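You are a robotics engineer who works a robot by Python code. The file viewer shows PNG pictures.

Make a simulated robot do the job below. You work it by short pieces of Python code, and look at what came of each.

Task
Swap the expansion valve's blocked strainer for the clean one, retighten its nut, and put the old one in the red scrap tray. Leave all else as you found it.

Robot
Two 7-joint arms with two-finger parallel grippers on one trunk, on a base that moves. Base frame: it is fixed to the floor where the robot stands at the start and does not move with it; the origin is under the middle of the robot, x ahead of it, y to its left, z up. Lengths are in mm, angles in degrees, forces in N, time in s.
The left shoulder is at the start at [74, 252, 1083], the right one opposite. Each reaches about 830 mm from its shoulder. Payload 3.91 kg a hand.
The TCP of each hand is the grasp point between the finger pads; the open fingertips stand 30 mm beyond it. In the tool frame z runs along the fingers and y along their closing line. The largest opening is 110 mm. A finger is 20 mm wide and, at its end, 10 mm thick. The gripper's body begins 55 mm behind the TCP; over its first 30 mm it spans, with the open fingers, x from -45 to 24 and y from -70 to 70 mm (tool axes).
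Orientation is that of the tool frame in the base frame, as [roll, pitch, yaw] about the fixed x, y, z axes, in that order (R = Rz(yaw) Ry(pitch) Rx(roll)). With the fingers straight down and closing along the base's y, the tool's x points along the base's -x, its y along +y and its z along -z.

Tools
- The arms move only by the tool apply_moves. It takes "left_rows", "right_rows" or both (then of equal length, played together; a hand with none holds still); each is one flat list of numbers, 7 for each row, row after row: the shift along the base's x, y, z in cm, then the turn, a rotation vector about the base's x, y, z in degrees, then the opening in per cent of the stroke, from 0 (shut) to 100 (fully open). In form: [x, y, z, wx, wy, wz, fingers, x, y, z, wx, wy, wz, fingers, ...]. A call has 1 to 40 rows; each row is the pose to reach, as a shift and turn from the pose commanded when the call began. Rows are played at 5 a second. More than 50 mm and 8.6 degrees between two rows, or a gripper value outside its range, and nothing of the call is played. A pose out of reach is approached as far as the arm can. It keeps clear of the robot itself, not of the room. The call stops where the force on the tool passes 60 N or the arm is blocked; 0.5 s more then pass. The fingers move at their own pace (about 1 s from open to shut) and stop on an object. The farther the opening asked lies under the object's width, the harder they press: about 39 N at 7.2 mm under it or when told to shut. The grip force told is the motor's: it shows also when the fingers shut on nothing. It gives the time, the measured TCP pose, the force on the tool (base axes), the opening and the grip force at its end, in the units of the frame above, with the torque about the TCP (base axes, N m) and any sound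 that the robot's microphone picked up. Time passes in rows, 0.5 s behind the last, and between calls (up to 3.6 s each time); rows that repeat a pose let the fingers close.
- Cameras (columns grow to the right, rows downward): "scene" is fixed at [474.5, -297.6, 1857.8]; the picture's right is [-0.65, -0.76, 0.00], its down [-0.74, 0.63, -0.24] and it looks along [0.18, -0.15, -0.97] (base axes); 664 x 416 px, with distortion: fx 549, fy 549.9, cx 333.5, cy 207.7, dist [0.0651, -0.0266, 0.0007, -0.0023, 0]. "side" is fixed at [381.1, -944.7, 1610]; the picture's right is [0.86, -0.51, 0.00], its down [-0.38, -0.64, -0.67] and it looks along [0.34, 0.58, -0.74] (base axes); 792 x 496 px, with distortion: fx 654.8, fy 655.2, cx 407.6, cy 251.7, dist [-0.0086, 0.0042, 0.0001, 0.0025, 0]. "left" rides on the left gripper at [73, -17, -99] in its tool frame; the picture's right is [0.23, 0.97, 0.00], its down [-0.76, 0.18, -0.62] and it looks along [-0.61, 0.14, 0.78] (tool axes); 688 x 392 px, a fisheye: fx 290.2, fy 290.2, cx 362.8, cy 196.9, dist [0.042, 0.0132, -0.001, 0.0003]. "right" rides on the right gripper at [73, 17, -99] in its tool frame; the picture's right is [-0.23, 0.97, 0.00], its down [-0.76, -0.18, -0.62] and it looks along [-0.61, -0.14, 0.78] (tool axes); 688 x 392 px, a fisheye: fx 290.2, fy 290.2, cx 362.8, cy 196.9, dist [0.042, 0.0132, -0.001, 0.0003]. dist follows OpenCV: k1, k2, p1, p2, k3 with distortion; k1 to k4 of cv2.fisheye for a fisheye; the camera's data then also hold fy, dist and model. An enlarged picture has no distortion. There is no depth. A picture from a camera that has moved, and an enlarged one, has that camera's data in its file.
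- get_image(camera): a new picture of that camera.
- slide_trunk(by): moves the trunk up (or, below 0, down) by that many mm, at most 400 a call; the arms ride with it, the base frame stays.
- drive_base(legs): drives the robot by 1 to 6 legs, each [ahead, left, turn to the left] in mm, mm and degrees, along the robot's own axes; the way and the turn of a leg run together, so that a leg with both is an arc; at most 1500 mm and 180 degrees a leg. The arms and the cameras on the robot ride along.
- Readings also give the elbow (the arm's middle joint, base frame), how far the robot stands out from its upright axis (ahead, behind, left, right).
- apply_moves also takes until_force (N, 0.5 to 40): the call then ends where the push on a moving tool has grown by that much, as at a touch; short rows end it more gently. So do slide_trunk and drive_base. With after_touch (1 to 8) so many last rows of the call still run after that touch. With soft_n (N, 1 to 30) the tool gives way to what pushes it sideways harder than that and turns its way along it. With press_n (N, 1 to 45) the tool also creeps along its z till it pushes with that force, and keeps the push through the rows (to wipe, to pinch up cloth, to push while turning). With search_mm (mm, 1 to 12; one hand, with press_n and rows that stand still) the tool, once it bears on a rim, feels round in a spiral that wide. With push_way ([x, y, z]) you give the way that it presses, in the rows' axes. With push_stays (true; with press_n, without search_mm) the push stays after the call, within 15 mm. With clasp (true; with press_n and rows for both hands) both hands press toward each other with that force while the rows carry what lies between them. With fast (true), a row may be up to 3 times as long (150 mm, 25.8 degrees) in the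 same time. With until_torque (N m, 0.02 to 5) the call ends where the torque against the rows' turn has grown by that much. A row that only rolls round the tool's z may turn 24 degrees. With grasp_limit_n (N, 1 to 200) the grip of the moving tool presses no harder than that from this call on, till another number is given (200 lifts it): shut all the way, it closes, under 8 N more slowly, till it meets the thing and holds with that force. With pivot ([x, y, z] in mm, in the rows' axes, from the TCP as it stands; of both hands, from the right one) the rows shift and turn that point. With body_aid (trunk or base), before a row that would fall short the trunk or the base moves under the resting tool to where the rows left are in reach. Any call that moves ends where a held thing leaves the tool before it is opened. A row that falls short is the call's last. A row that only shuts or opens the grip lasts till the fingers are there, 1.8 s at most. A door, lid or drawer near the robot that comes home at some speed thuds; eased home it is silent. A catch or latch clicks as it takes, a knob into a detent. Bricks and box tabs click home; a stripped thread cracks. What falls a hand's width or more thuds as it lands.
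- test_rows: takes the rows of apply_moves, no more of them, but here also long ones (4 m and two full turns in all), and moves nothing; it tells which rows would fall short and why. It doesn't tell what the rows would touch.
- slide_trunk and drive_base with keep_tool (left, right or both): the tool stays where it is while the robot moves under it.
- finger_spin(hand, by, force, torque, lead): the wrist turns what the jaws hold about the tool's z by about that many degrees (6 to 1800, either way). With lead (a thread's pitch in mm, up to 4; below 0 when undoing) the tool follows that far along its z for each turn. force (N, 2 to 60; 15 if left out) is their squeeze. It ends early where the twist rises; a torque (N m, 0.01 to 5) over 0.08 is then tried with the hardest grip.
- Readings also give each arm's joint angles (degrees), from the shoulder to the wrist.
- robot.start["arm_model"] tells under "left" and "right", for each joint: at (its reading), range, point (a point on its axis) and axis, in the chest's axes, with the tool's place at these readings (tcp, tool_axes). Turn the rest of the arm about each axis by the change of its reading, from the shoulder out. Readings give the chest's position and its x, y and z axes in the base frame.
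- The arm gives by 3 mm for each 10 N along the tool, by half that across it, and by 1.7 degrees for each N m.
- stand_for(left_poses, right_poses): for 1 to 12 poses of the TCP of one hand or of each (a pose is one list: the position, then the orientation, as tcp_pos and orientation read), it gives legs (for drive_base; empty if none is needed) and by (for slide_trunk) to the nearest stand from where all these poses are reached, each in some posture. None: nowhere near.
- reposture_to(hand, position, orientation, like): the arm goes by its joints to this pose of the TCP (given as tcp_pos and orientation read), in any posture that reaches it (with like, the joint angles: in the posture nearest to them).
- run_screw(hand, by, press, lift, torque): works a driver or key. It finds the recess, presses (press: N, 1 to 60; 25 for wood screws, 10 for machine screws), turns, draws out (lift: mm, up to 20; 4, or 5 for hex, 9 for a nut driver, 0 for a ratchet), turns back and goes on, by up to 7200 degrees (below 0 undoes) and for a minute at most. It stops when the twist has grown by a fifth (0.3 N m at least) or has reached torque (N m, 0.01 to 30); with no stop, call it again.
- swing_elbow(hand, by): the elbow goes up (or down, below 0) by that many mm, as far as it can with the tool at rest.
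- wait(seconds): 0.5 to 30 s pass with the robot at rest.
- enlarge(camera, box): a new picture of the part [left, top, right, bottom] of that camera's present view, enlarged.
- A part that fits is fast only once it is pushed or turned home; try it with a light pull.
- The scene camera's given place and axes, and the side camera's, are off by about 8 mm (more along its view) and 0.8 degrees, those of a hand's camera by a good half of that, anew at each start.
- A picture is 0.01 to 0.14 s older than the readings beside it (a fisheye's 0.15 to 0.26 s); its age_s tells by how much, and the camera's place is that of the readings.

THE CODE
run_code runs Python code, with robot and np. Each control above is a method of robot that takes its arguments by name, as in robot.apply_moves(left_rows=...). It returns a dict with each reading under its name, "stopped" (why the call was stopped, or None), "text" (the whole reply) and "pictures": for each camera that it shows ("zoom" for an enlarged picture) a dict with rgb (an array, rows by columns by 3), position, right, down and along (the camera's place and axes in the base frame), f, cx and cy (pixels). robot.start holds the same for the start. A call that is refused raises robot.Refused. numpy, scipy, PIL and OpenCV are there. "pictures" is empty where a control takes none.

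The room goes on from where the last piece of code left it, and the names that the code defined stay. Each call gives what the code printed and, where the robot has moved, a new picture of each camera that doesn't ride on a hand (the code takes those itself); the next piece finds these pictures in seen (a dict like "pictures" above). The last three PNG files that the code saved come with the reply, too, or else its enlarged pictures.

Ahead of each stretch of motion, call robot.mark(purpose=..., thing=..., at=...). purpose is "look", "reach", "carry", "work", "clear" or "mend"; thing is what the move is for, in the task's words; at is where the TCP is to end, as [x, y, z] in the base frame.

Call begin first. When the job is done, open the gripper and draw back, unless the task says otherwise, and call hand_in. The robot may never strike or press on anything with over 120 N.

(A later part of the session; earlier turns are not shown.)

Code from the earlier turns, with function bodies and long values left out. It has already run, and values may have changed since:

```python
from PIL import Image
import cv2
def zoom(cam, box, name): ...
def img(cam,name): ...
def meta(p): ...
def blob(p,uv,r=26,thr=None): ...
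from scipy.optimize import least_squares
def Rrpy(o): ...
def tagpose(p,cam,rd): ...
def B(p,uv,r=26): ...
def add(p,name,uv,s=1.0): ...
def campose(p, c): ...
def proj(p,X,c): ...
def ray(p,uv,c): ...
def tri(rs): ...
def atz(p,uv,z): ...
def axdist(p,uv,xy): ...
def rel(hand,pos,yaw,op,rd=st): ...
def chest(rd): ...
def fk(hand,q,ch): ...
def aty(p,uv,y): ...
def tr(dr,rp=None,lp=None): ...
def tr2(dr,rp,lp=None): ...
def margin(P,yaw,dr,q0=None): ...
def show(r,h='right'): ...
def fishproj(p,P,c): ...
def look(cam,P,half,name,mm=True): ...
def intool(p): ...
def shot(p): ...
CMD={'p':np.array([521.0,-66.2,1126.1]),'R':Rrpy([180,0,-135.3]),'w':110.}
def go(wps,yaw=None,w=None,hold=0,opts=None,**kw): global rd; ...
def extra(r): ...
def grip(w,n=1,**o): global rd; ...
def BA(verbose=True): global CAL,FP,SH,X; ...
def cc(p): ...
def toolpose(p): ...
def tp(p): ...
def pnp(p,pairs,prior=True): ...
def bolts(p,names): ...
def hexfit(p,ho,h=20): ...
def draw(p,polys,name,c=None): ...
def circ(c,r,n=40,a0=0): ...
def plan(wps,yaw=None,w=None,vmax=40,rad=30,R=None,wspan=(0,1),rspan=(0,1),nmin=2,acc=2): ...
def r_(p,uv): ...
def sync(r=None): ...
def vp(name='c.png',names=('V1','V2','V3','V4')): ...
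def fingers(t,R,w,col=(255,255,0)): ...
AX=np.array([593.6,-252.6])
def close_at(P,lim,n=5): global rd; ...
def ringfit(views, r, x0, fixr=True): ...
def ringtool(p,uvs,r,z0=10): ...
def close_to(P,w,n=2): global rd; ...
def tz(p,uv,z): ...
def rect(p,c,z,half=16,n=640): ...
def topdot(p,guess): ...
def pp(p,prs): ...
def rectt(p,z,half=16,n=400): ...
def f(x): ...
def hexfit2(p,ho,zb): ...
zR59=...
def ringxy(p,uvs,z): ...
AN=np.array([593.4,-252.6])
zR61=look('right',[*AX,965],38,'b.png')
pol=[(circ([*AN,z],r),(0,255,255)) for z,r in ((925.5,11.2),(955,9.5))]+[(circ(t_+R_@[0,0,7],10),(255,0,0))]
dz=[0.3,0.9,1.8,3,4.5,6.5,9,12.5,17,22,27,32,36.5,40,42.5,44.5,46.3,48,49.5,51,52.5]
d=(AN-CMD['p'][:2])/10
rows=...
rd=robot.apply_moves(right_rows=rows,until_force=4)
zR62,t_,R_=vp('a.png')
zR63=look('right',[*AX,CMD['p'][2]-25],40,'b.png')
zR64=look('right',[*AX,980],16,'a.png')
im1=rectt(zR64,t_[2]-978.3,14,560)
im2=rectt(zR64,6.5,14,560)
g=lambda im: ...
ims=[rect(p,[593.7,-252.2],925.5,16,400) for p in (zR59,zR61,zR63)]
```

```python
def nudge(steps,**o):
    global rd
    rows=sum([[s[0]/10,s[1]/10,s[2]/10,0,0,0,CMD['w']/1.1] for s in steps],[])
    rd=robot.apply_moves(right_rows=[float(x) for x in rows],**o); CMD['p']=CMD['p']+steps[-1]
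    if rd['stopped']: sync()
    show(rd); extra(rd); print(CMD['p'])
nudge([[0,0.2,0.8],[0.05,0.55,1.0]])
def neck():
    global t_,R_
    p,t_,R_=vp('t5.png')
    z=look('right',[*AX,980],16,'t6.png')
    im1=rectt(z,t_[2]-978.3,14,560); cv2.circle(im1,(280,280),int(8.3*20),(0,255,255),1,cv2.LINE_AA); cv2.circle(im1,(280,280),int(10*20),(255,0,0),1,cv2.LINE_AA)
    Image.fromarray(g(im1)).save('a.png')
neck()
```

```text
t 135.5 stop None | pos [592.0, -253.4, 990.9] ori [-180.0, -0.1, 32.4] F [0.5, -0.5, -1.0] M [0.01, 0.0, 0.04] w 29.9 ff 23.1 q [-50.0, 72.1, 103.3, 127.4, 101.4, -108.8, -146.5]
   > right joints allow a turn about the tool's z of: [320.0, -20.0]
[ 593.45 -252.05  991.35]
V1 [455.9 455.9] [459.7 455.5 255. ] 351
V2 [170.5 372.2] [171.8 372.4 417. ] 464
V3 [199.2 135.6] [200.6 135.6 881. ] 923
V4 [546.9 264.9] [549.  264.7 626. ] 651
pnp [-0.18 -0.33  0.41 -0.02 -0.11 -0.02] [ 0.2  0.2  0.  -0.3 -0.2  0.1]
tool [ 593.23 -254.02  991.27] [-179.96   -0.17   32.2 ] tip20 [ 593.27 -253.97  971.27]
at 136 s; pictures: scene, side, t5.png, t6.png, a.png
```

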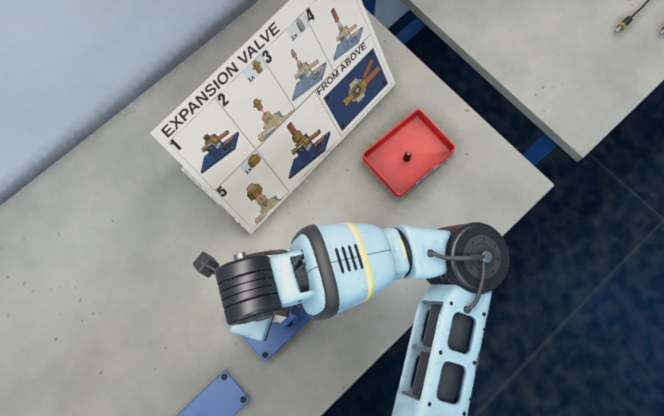

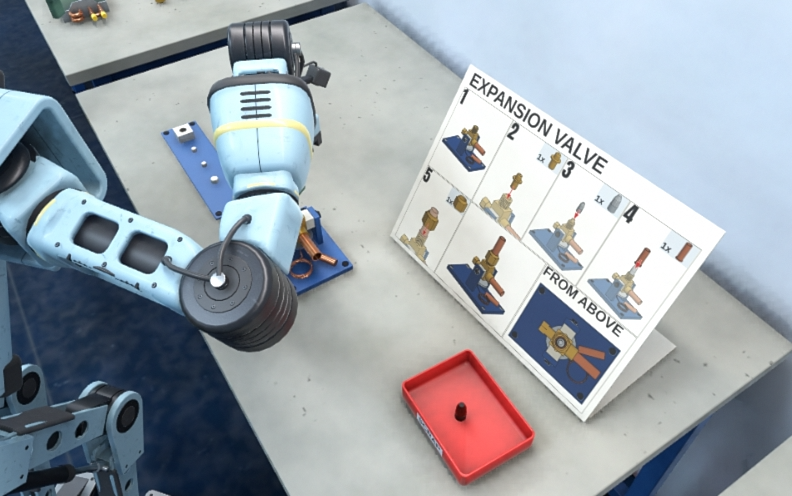

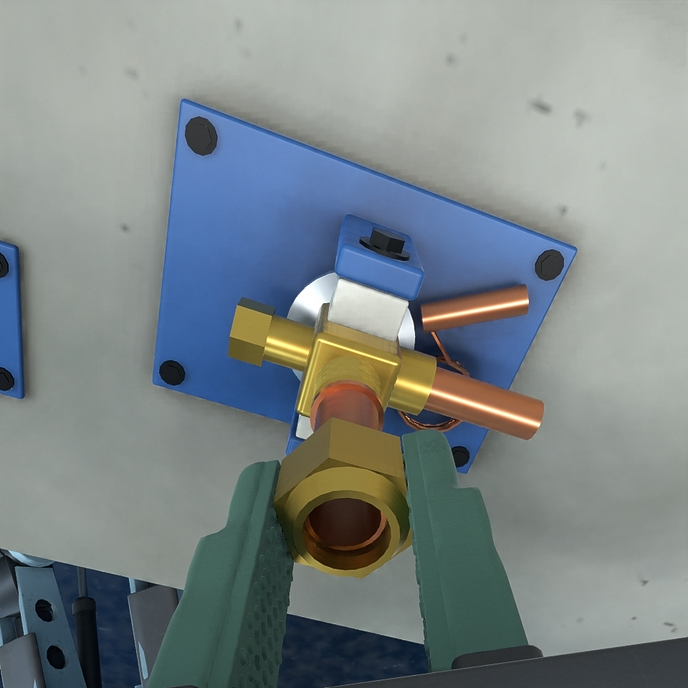

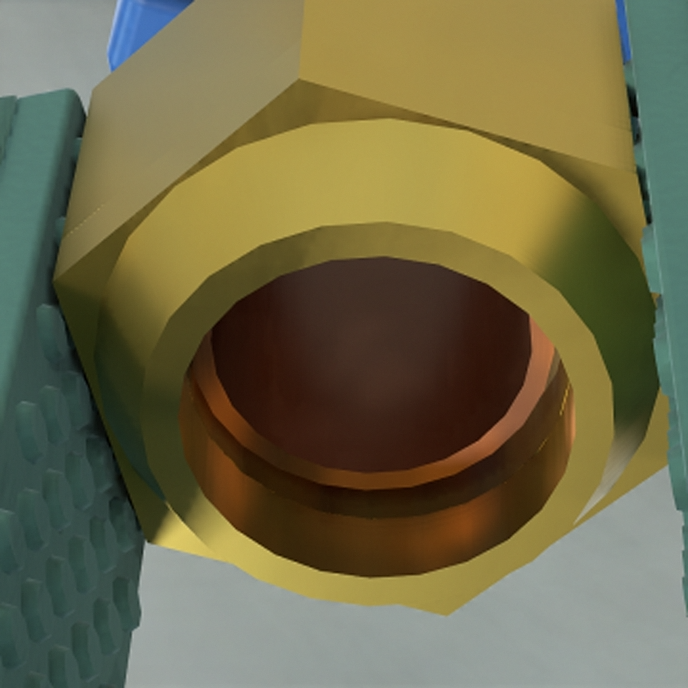

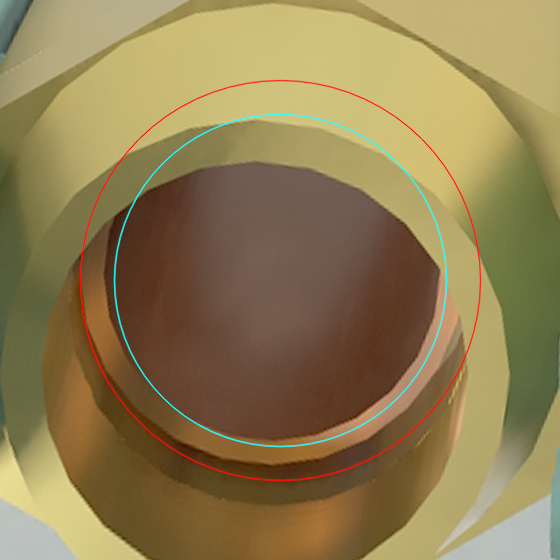

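```python
dz=[0,0.4,1.0,1.8,3,4.8,7.5,11.5,16,20.5,25,29,32,34.5,36.5,38.2,39.8,41.3,42.8,44.3]
nudge([[0.1,0.35,-z] for z in dz],until_force=4)
zR62,t_,R_=vp('a.png')
zR63=look('right',[*AX,CMD['p'][2]-22],40,'b.png')
```

```text
t 137.2 stop stopped in row 6 (right hand): the force on the tool changed by as much as was asked; the commanded pose now lies on the row's line, as far along as the tool got | pos [593.1, -252.2, 990.3] ori [-180.0, -0.2, 32.4] F [-0.3, -0.3, -0.3] M [-0.01, -0.01, 0.0] w 29.9 ff 23.1 q [-50.0, 72.2, 103.0, 127.6, 101.2, -108.5, -146.3]
   > right joints allow a turn about the tool's z of: [320.0, -20.0]
   > stopped in row 6 (right hand): the force on the tool changed by as much as was asked; the commanded pose now lies on the row's line, as far along as the tool got
[ 593.55 -251.7   990.05]
V1 [455.3 454.3] [457.5 454.2 236. ] 346
V2 [171.6 371. ] [173.1 372.2 400. ] 459
V3 [200.3 135.6] [201.5 138.6 857. ] 917
V4 [546.3 264.5] [545.9 266.  611. ] 645
pnp [ 0.18 -0.07 -1.19  0.01 -0.1   0.04] [-0.1  0.2  0.1 -0.1 -0.  -0. ]
tool [ 593.59 -253.66  990.4 ] [-179.98   -0.23   32.19] tip20 [ 593.66 -253.61  970.4 ]
at 137 s; pictures: scene, side, a.png, b.png
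```

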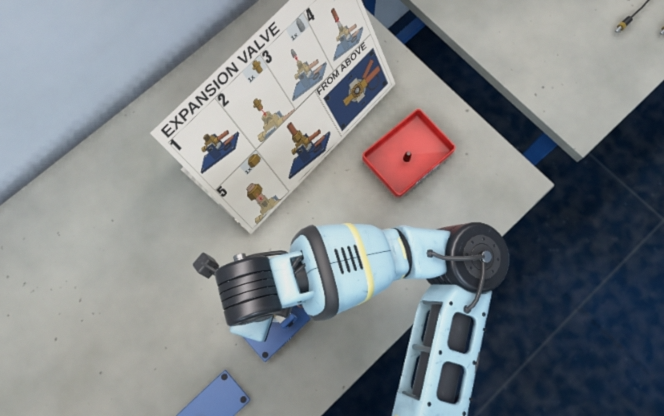

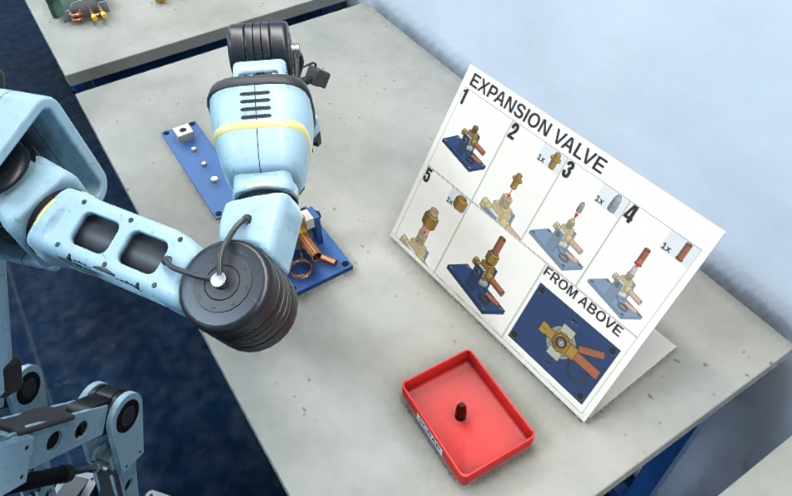

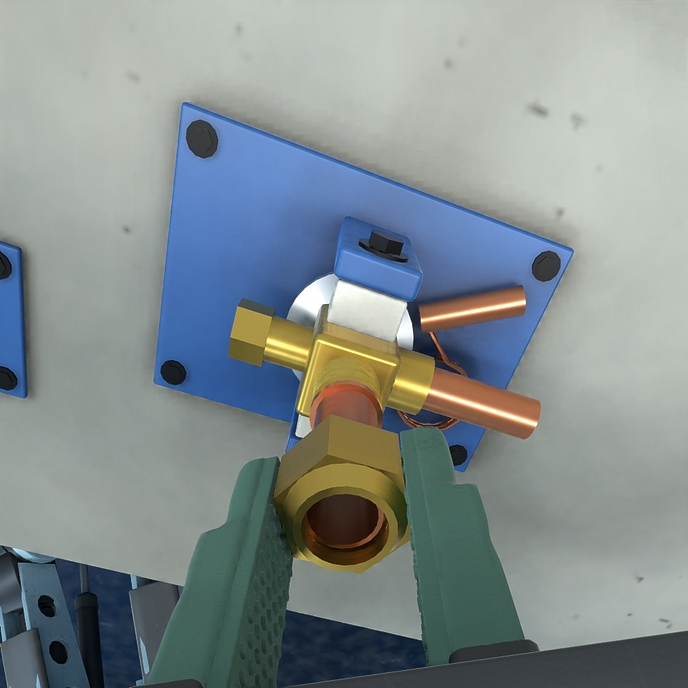

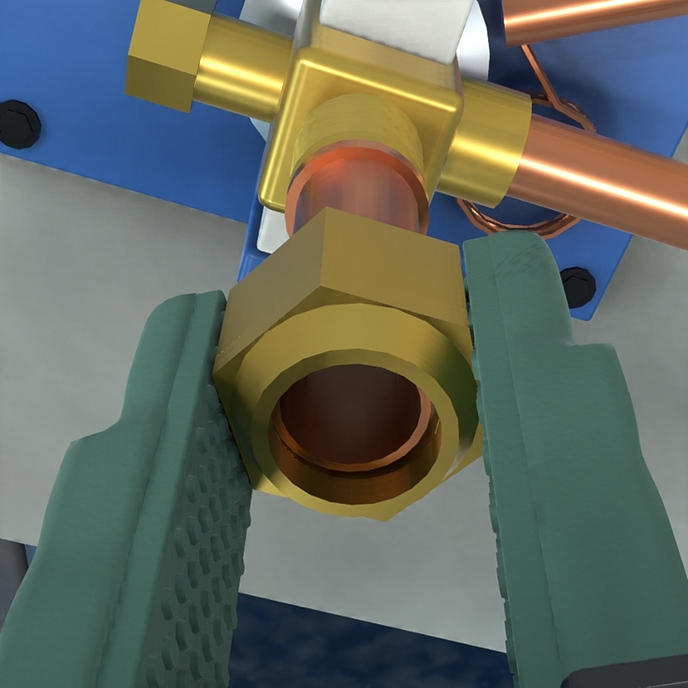

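```python
z=look('right',[*AX,978],14,'a.png')
acc_=z['rgb'].astype(float)
for i in range(5): acc_+=look('right',[*AX,978],14,'a.png')['rgb']
z['rgb']=(acc_/6).astype(np.uint8)
im1=rectt(z,11.5,12,960)
im1=(255*np.clip(im1/150.,0,1)**0.6).astype(np.uint8)
for a in range(0,360,10):
    cv2.circle(im1,(int(480+398*np.cos(np.radians(a))),int(480+398*np.sin(np.radians(a)))),2,(0,255,255),-1)
Image.fromarray(im1).save('a.png')
```

```text
at 137 s; pictures: a.png
```

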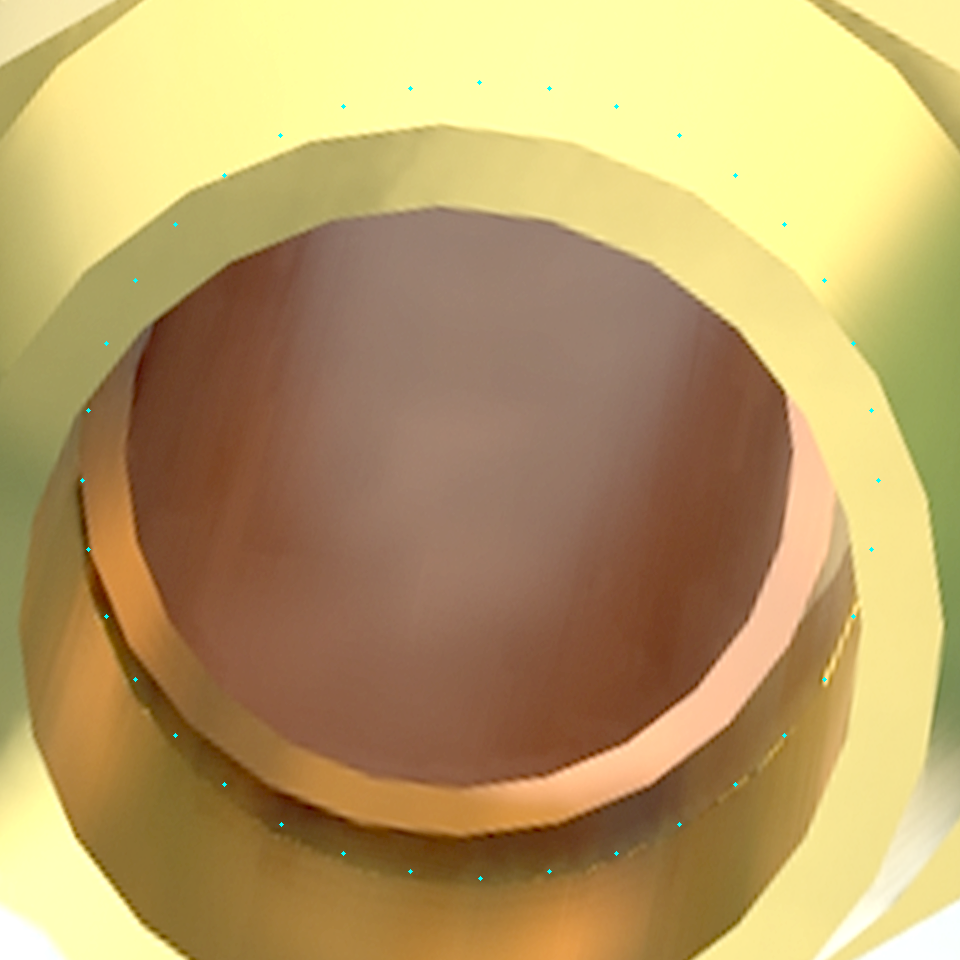

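```python
nudge([[0.05,0.2,0.8],[0.2,0.7,1.0],[0.25,0.8,0.9],[0.25,0.82,0.7]])
def neck2():
    global t_,R_
    p,t_,R_=vp('t5.png')
    z=look('right',[*AX,978],14,'a.png')
    zz=t_[2]-978.9
    im1=rectt(z,zz,12,960); im1=(255*np.clip(im1/150.,0,1)**0.6).astype(np.uint8)
    for a in range(0,360,10): cv2.circle(im1,(int(480+380*np.cos(np.radians(a))),int(484+380*np.sin(np.radians(a)))),2,(0,255,255),-1)
    Image.fromarray(im1).save('a.png')
neck2()
```

```text
t 138.1 stop None | pos [592.9, -252.3, 991.7] ori [-180.0, -0.1, 32.4] F [-0.1, -0.2, -1.1] M [0.01, -0.01, 0.03] w 29.9 ff 23.7 q [-49.9, 72.4, 103.1, 127.4, 101.3, -108.7, -146.2]
   > right joints allow a turn about the tool's z of: [320.0, -20.0]
[ 593.8  -250.88  990.75]
V1 [454.2 454.2] [455.8 456.7 256. ] 349
V2 [169.8 370.5] [170.4 374.3 407. ] 462
V3 [199.2 134.3] [199.6 140.1 868. ] 922
V4 [545.8 263.6] [544.9 267.9 614. ] 649
pnp [ 0.23 -0.9  -0.7   0.11 -0.06  0.03] [ 0.1  0.2  0.  -0.2 -0.1  0. ]
tool [ 594.08 -252.81  991.47] [-180.     -0.18   32.22] tip20 [ 594.13 -252.78  971.47]
at 138 s; pictures: scene, side, t5.png, a.png
```

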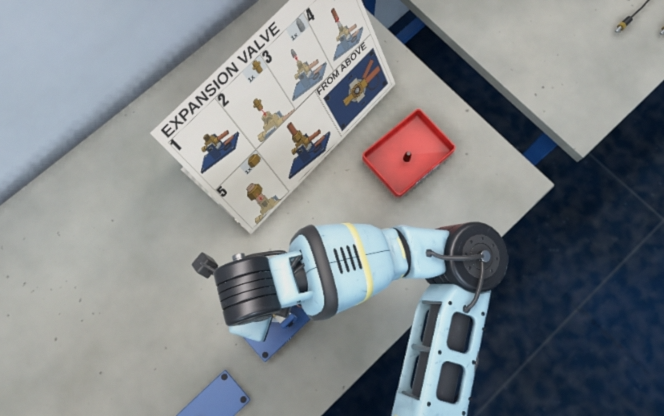

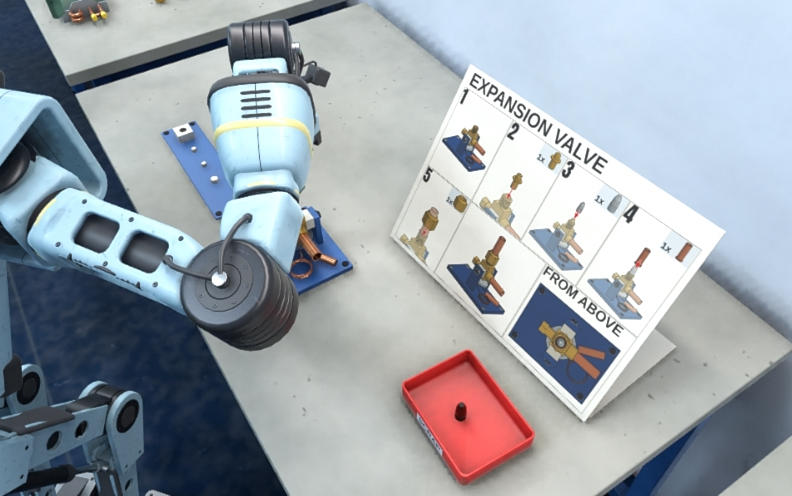

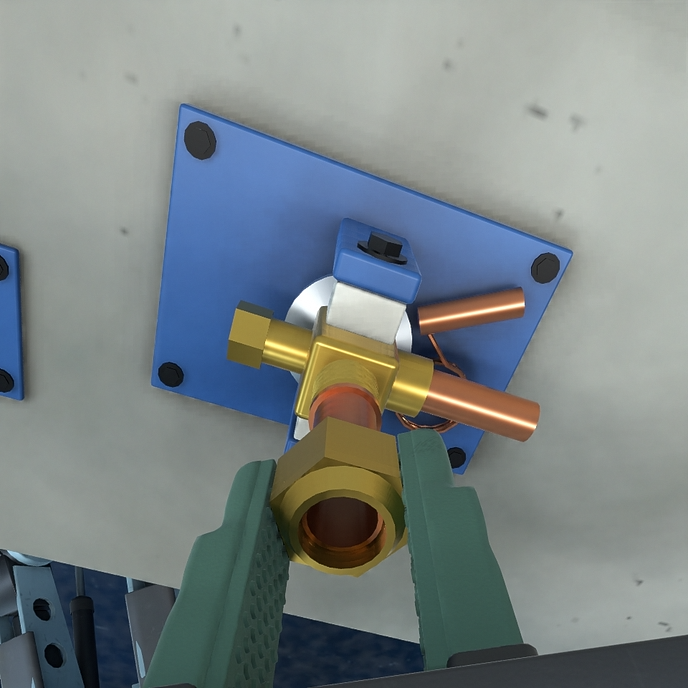

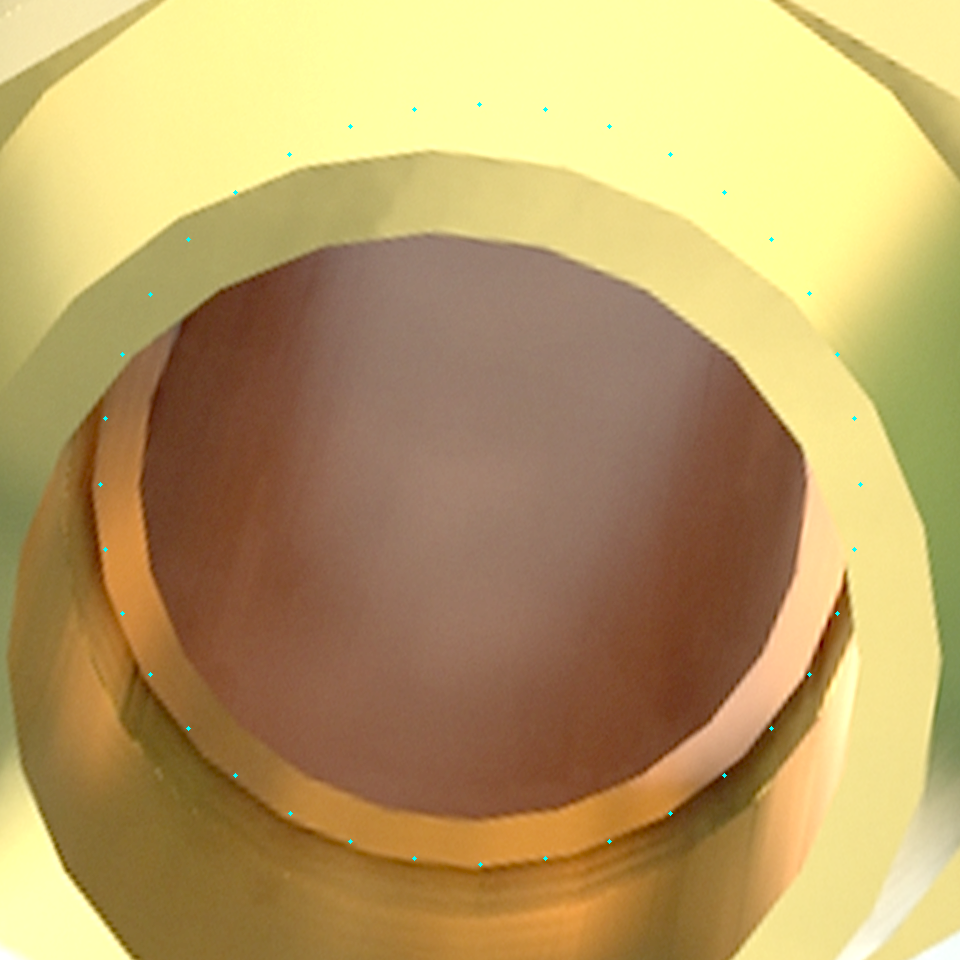

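```python
dz=[0.6,1.5,2.8,4.8,7.5,11.5,16,20.5,25,28.5,31.2,33.2,35,36.6,38.2,39.8,41.3,42.8,44.3]
nudge([[0,0,-z] for z in dz],until_force=4)
zR62,t_,R_=vp('a.png')
zR63=look('right',[*AX,CMD['p'][2]-22],40,'b.png')
```

```text
t 139.5 stop stopped in row 5 (right hand): the force on the tool changed by as much as was asked; the commanded pose now lies on the row's line, as far along as the tool got | pos [592.3, -253.3, 989.6] ori [-180.0, -0.2, 32.4] F [-0.1, 0.0, 0.4] M [0.01, -0.04, -0.05] w 29.9 ff 22.9 q [-49.7, 72.3, 102.8, 127.6, 101.2, -108.6, -146.1]
   > right joints allow a turn about the tool's z of: [320.0, -20.0]
   > stopped in row 5 (right hand): the force on the tool changed by as much as was asked; the commanded pose now lies on the row's line, as far along as the tool got
[ 593.8  -250.88  989.7 ]
V1 [451.1 453.7] [449.6 452.8 257. ] 344
V2 [168.5 371. ] [166.  370.8 408. ] 455
V3 [198.4 136.7] [194.9 137.7 851. ] 910
V4 [542.9 264.7] [538.7 264.7 606. ] 641
pnp [ 1.22  0.18 -1.02 -0.04  0.02  0.07] [ 0.1  0.4  0.1 -0.3 -0.1  0.1]
tool [ 593.76 -252.47  990.54] [179.94  -0.12  32.2 ] tip20 [ 593.81 -252.47  970.54]
at 140 s; pictures: scene, side, a.png, b.png
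```

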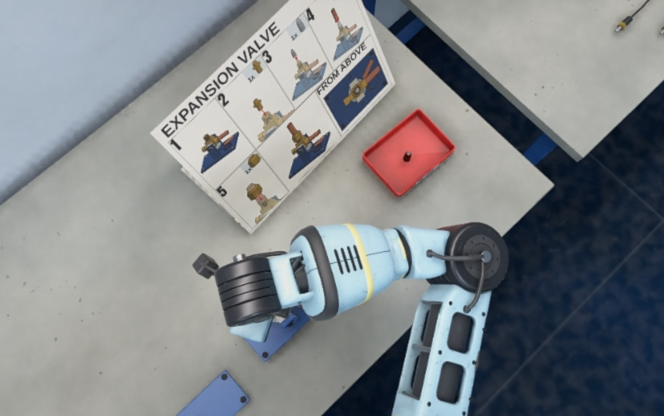

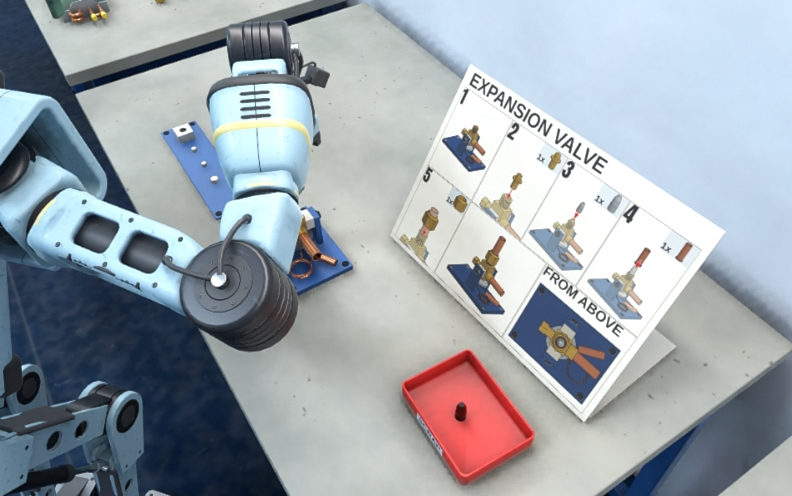

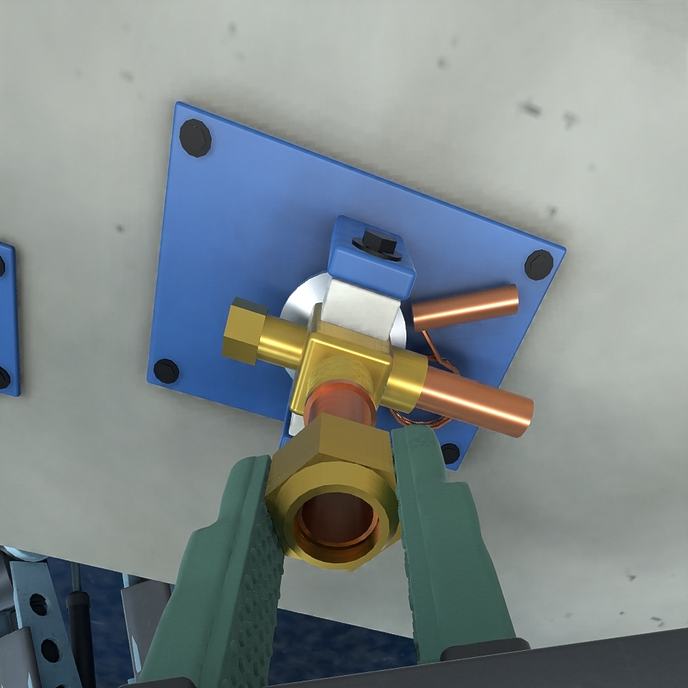

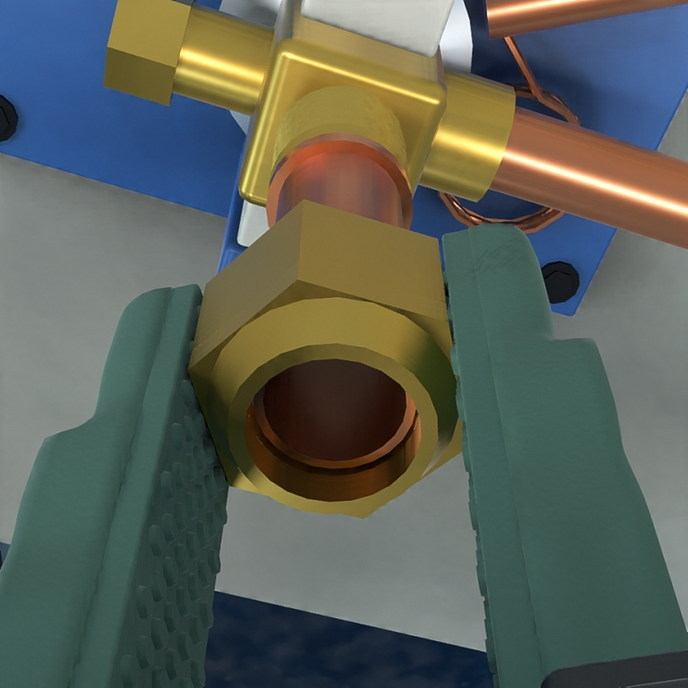

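```python
neck2()
```

```text
V1 [451.1 453.7] [449.6 452.7 260. ] 344
V2 [168.5 371. ] [166.  370.8 410. ] 455
V3 [198.4 136.7] [194.9 137.7 856. ] 910
V4 [542.9 264.7] [538.7 264.7 610. ] 641
pnp [ 1.18  0.2  -1.   -0.04  0.03  0.07] [ 0.   0.3  0.1 -0.3 -0.1  0. ]
tool [ 593.73 -252.45  990.53] [179.93  -0.12  32.2 ] tip20 [ 593.78 -252.45  970.53]
at 140 s; pictures: t5.png, a.png
```

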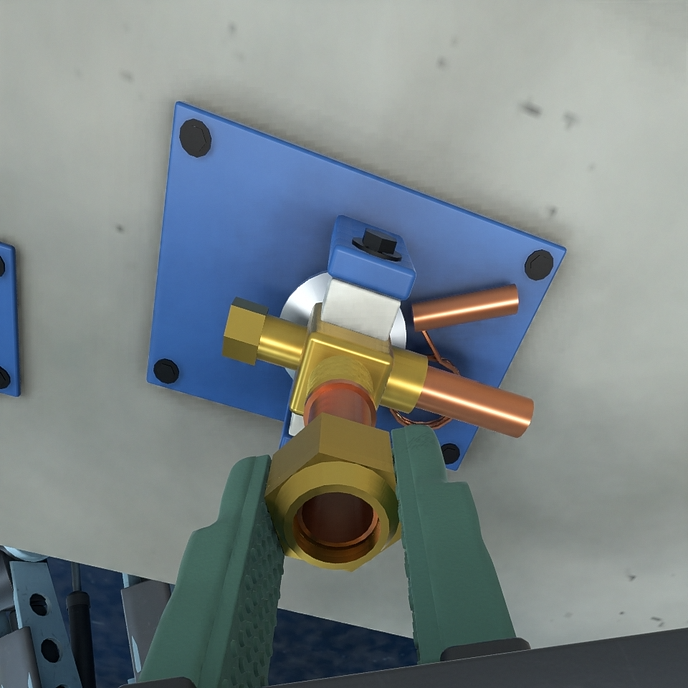

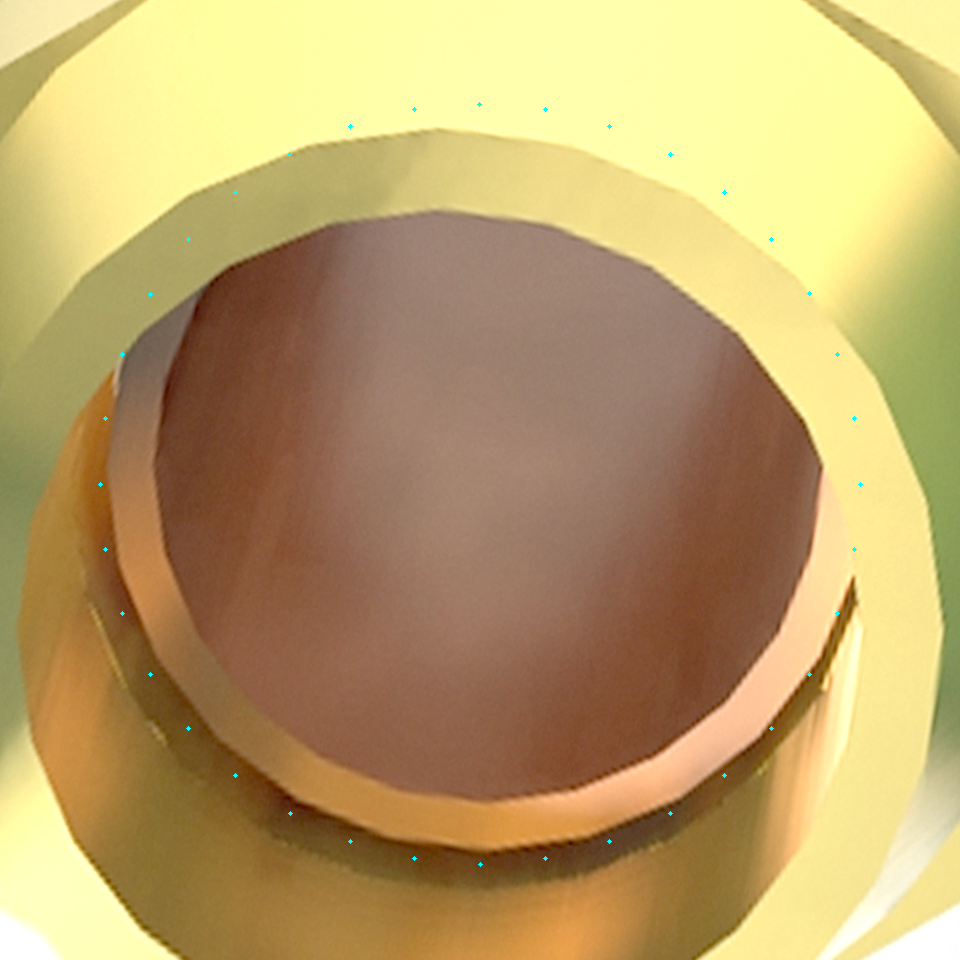

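```python
dz=[0.2,0.8,1.5,2.4,3.6,5.5,8,11.5,16,20.5,25,28.5,31.2,33.2,35,36.6,38.2,39.8,41.3,42.8,44.3]
nudge([[0.2,0,0.6],[0.6,0,0.7],[0.65,0,0.3]]+[[0.65,0,-z] for z in dz],until_force=3.5)
if CMD['p'][2]>985: neck2()
else:
    zR62,t_,R_=vp('a.png')
    zR63=look('right',[*AX,CMD['p'][2]-22],40,'b.png')
```

```text
t 144.4 stop stopped in row 22 (right hand): the force on the tool changed by as much as was asked; the commanded pose now lies on the row's line, as far along as the tool got | pos [591.9, -253.7, 953.8] ori [-180.0, -0.2, 32.4] F [0.3, 0.4, 0.9] M [0.01, -0.03, -0.02] w 29.9 ff 23.0 q [-50.8, 70.0, 96.5, 129.4, 96.8, -102.5, -147.6]
   > right joints allow a turn about the tool's z of: [320.0, -20.0]
   > stopped in row 22 (right hand): the force on the tool changed by as much as was asked; the commanded pose now lies on the row's line, as far along as the tool got
[ 594.45 -250.88  953.7 ]
V1 [446.5 439.2] None 284
V2 [181.3 365.1] [178.6 365.6 343. ] 389
V3 [203.9 145.3] [200.3 146.4 809. ] 857
V4 [536.  266.9] [532.5 267.8 541. ] 572
pnp [ 1.24 -0.36 -0.34 -0.03  0.04  0.01] [-0.1  0.2  0.2 -0.1 -0.1 -0.1]
tool [ 593.88 -253.69  953.56] [179.94  -0.05  32.22] tip20 [ 593.91 -253.7   933.56]
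at 144 s; pictures: scene, side, a.png, b.png
```

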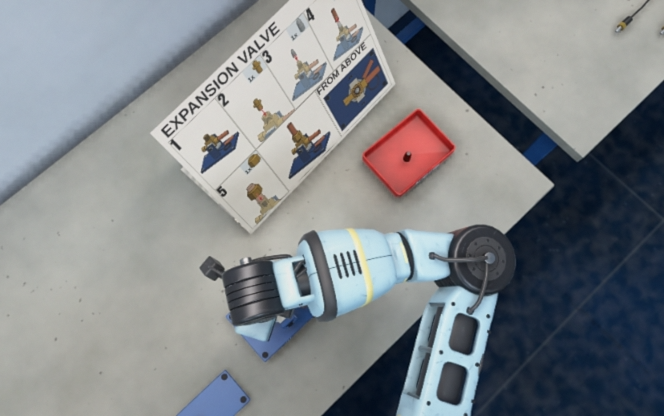

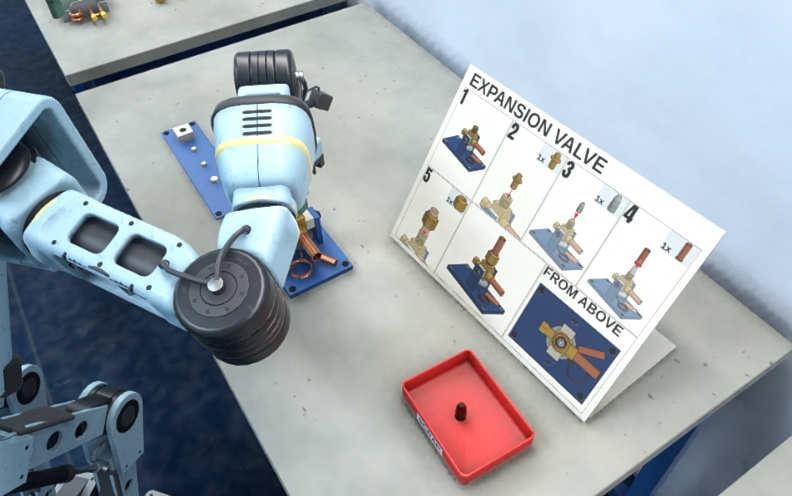

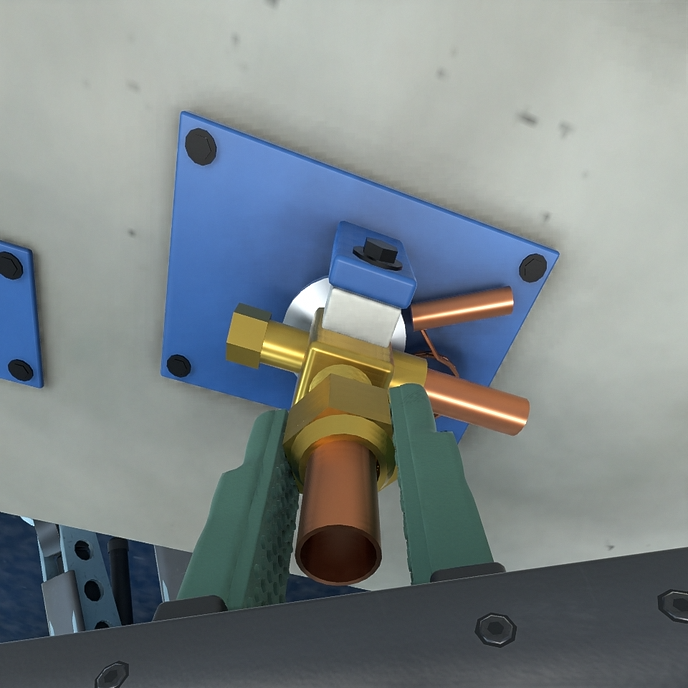

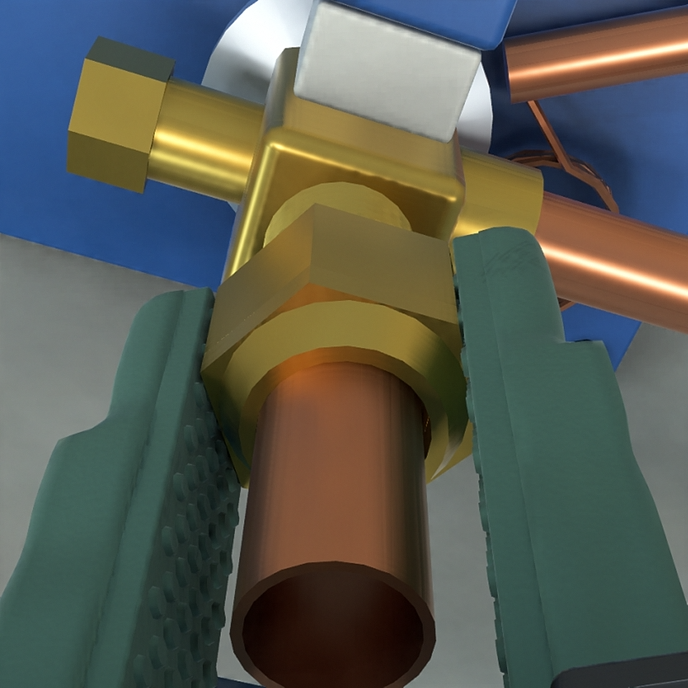

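```python
nudge([[0,0.6,0.2],[-0.05,1.25,0.1],[-0.05,1.3,-0.5],[-0.05,1.3,-1.3],[-0.05,1.3,-2.2],[-0.05,1.3,-3.2],[-0.05,1.3,-4.2],[-0.05,1.3,-5.2],[-0.05,1.3,-6.2],[-0.05,1.3,-7.2]],until_force=5)
zR62,t_,R_=vp('a.png')
zR63=look('right',[*AX,930],40,'b.png')
```

```text
t 146.6 stop stopped in row 8 (right hand): the force on the tool changed by as much as was asked; the commanded pose now lies on the row's line, as far along as the tool got | pos [593.3, -251.3, 949.7] ori [179.9, -0.1, 32.4] F [0.3, -0.7, 1.1] M [-0.06, -0.01, 0.01] w 29.9 ff 23.5 q [-50.9, 70.2, 95.9, 129.4, 96.4, -102.1, -147.4]
   > right joints allow a turn about the tool's z of: [320.0, -20.0]
   > stopped in row 8 (right hand): the force on the tool changed by as much as was asked; the commanded pose now lies on the row's line, as far along as the tool got
[ 594.4  -249.58  949.65]
V1 [445.2 437. ] None 277
V2 [182.1 364. ] [180.7 364.9 333. ] 382
V3 [204.4 146.2] [202.5 148.5 789. ] 851
V4 [534.9 267.1] [531.6 268.3 527. ] 563
pnp [ 0.71 -0.02 -0.91  0.04  0.05  0.05] [ 0.2  0.1 -0.1 -0.2 -0.   0.1]
tool [ 594.26 -252.36  950.28] [179.86   0.02  32.22] tip20 [ 594.28 -252.4   930.28]
at 147 s; pictures: scene, side, a.png, b.png
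```

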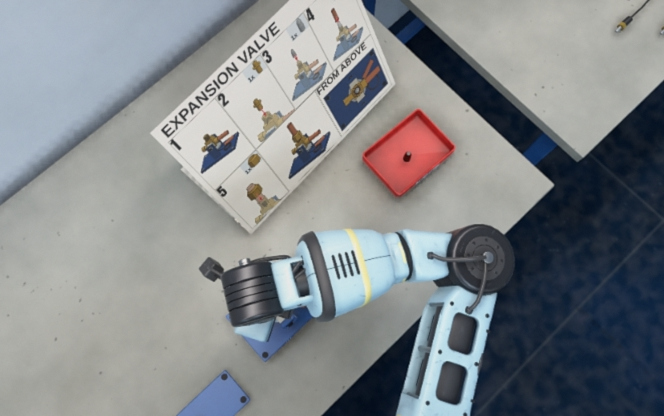

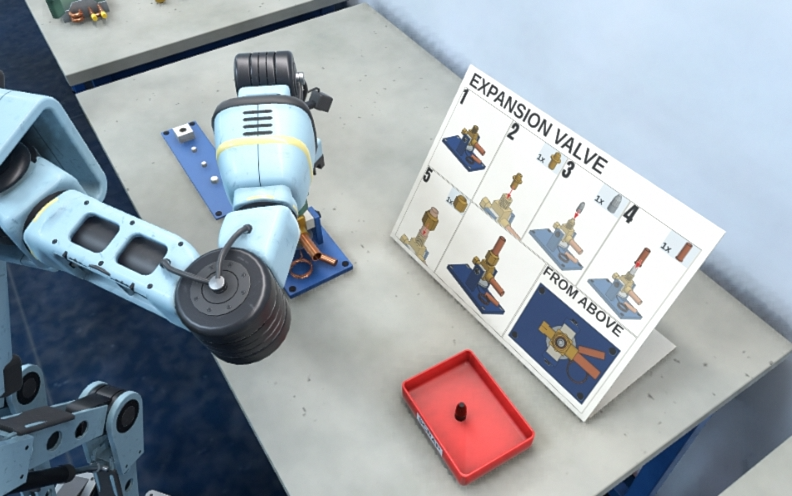

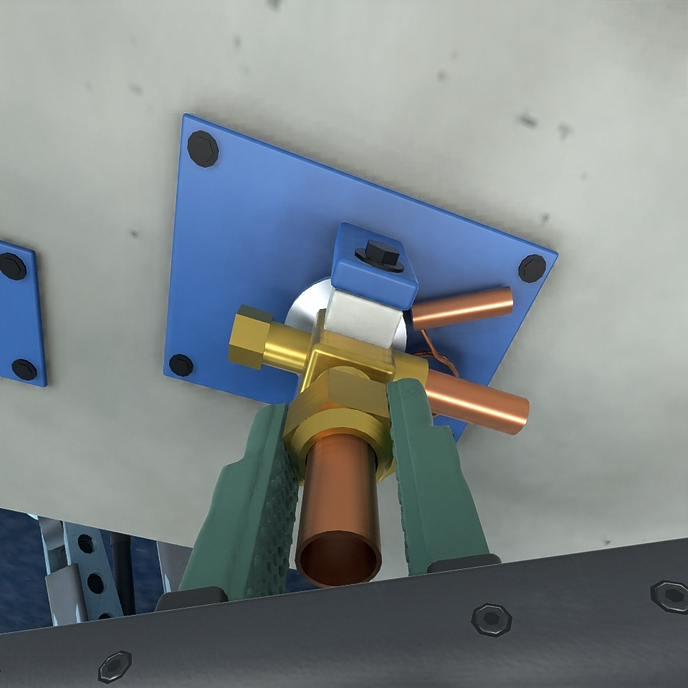

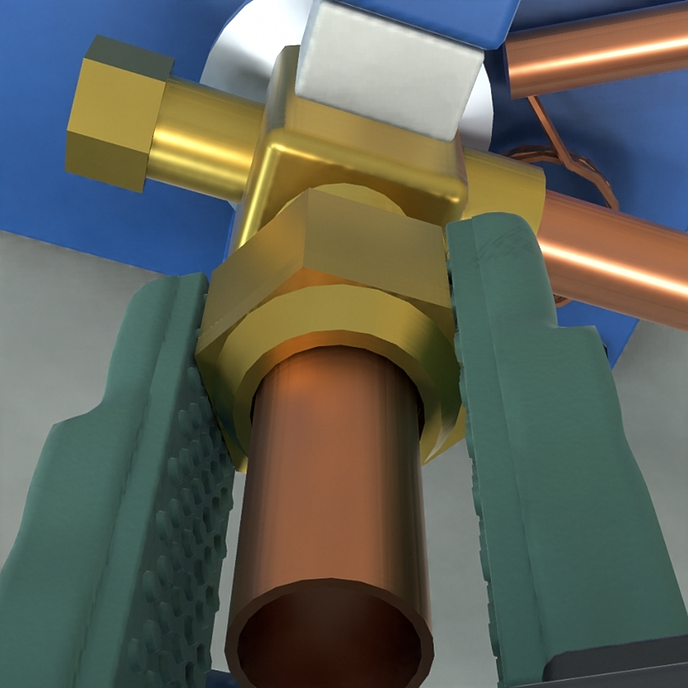

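```python
robot.mark(purpose='work',thing="the expansion valve's nut",at=[593.7,-252.3,942.5])
angs=np.cumsum([6,12]+[18]*15+[8,4]); print(angs[-1])
rows=sum([[0,0,0,0,0,-float(a),CMD['w']/1.1] for a in angs],[])
print(robot.test_rows(right_rows=rows)['text'])
rd=robot.apply_moves(right_rows=rows,press_n=5,until_torque=0.3)
show(rd); extra(rd)
zR65,t_,R_=vp('a.png')
zR66=look('right',[*AX,930],40,'b.png')
```

```text
300
every row is in reach
t 150.9 stop None | pos [593.7, -252.1, 948.8] ori [-180.0, 0.0, 92.5] F [1.3, -3.1, 4.8] M [0.01, 0.05, 0.03] w 29.9 ff 22.8 q [-41.1, 70.3, 88.1, 129.3, 95.0, -105.4, 152.6]
   > right joints allow a turn about the tool's z of: [20.0, -320.0]
V1 [296.2 456.7] [ 300.1  458.6 3192. ] 249
V2 [192.3 164.7] [195.3 158.7 764. ] 798
V3 [430.8  99.4] [436.2 104.  946. ] 989
V4 [459. 428.] [457.1 430.5 123. ] 287
pnp [-1.29 -0.04 -0.22  0.    1.02 -1.59] [ 0.2  1.1 -0.3 -1. ]
tool [ 594.21 -252.2   948.89] [-179.75   -0.03   94.3 ] tip20 [ 594.13 -252.2   928.89]
at 151 s; pictures: scene, side, a.png, b.png
```

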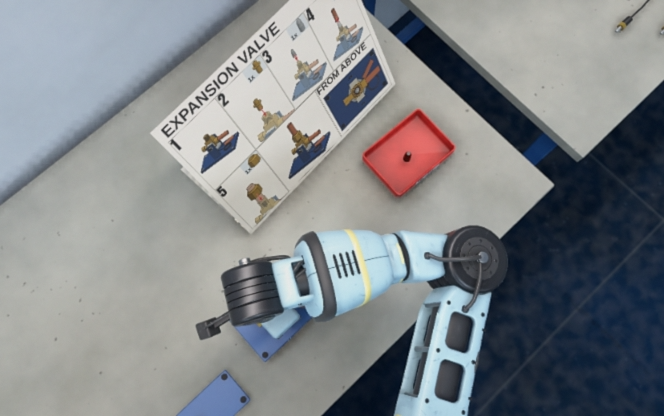

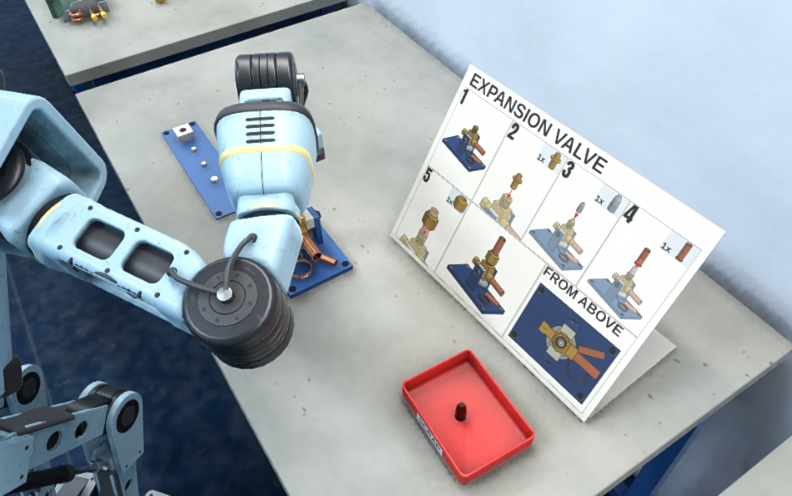

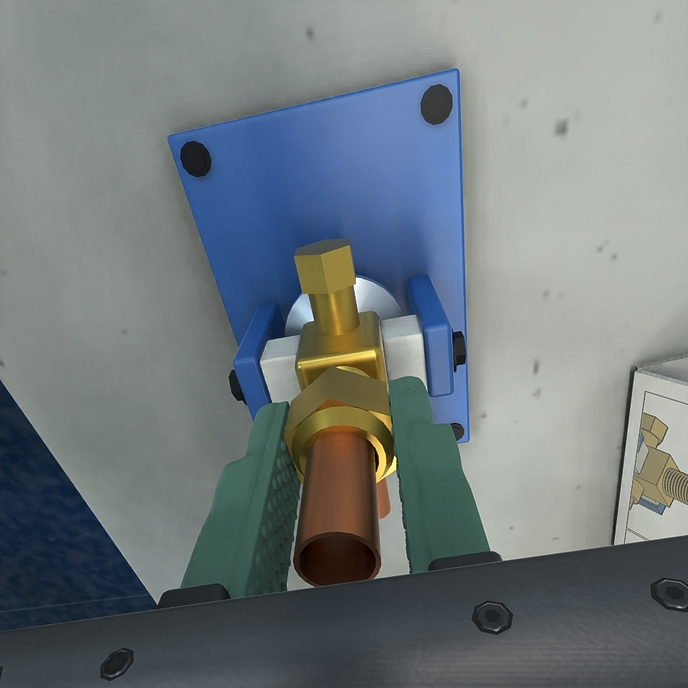

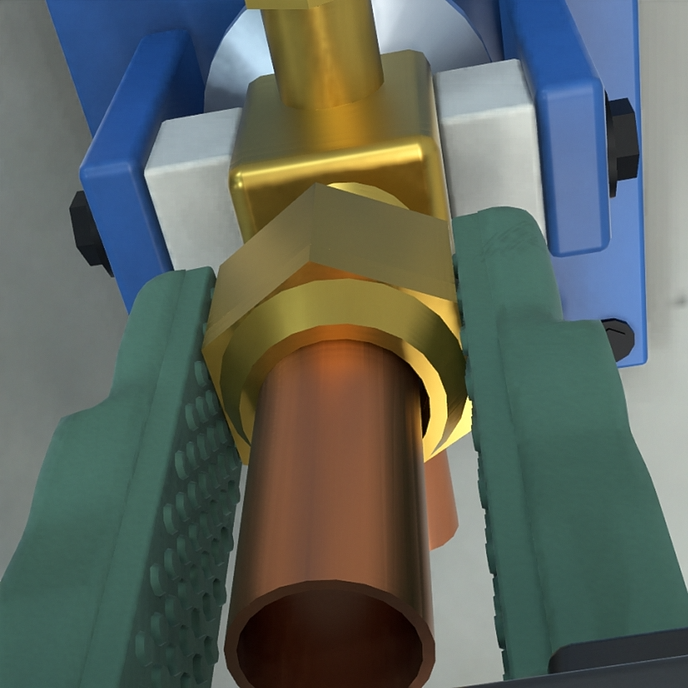

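```python
rd=robot.finger_spin(hand='right',by=1500,force=25,torque=0.4,lead=2.0)
show(rd); extra(rd)
zR67,t_,R_=vp('a.png')
zR68=look('right',[*AX,925],40,'b.png')
```

```text
t 213.1 stop None | pos [593.1, -251.9, 943.6] ori [179.8, 0.1, 79.6] F [1.0, -0.2, 0.3] M [-0.01, -0.01, 0.01] w 46.2 ff 0.0 q [-15.0, 68.0, 68.2, 129.7, 90.4, -114.9, 166.0]
   > right_mean force: [0.09, -0.24, -0.31]
   > fingers rolled: 1013.0
   > strokes: 12
V1 [328.3 460.1] None 235
V2 [170.4 207.7] [168.1 210.7 630. ] 687
V3 [379.2  81. ] [ 376.1   84.4 1012. ] 1045
V4 [483.8 400.9] [482.  403.3 296. ] 313
pnp [ 1.12 -0.64  0.2   0.16 -0.04  0.02] [-0.2  0.   0.2  0.1 -0.  -0.2]
tool [ 594.01 -252.45  944.05] [179.77   0.06  79.49] tip20 [ 594.09 -252.48  924.05]
at 213 s; pictures: scene, side, a.png, b.png
```

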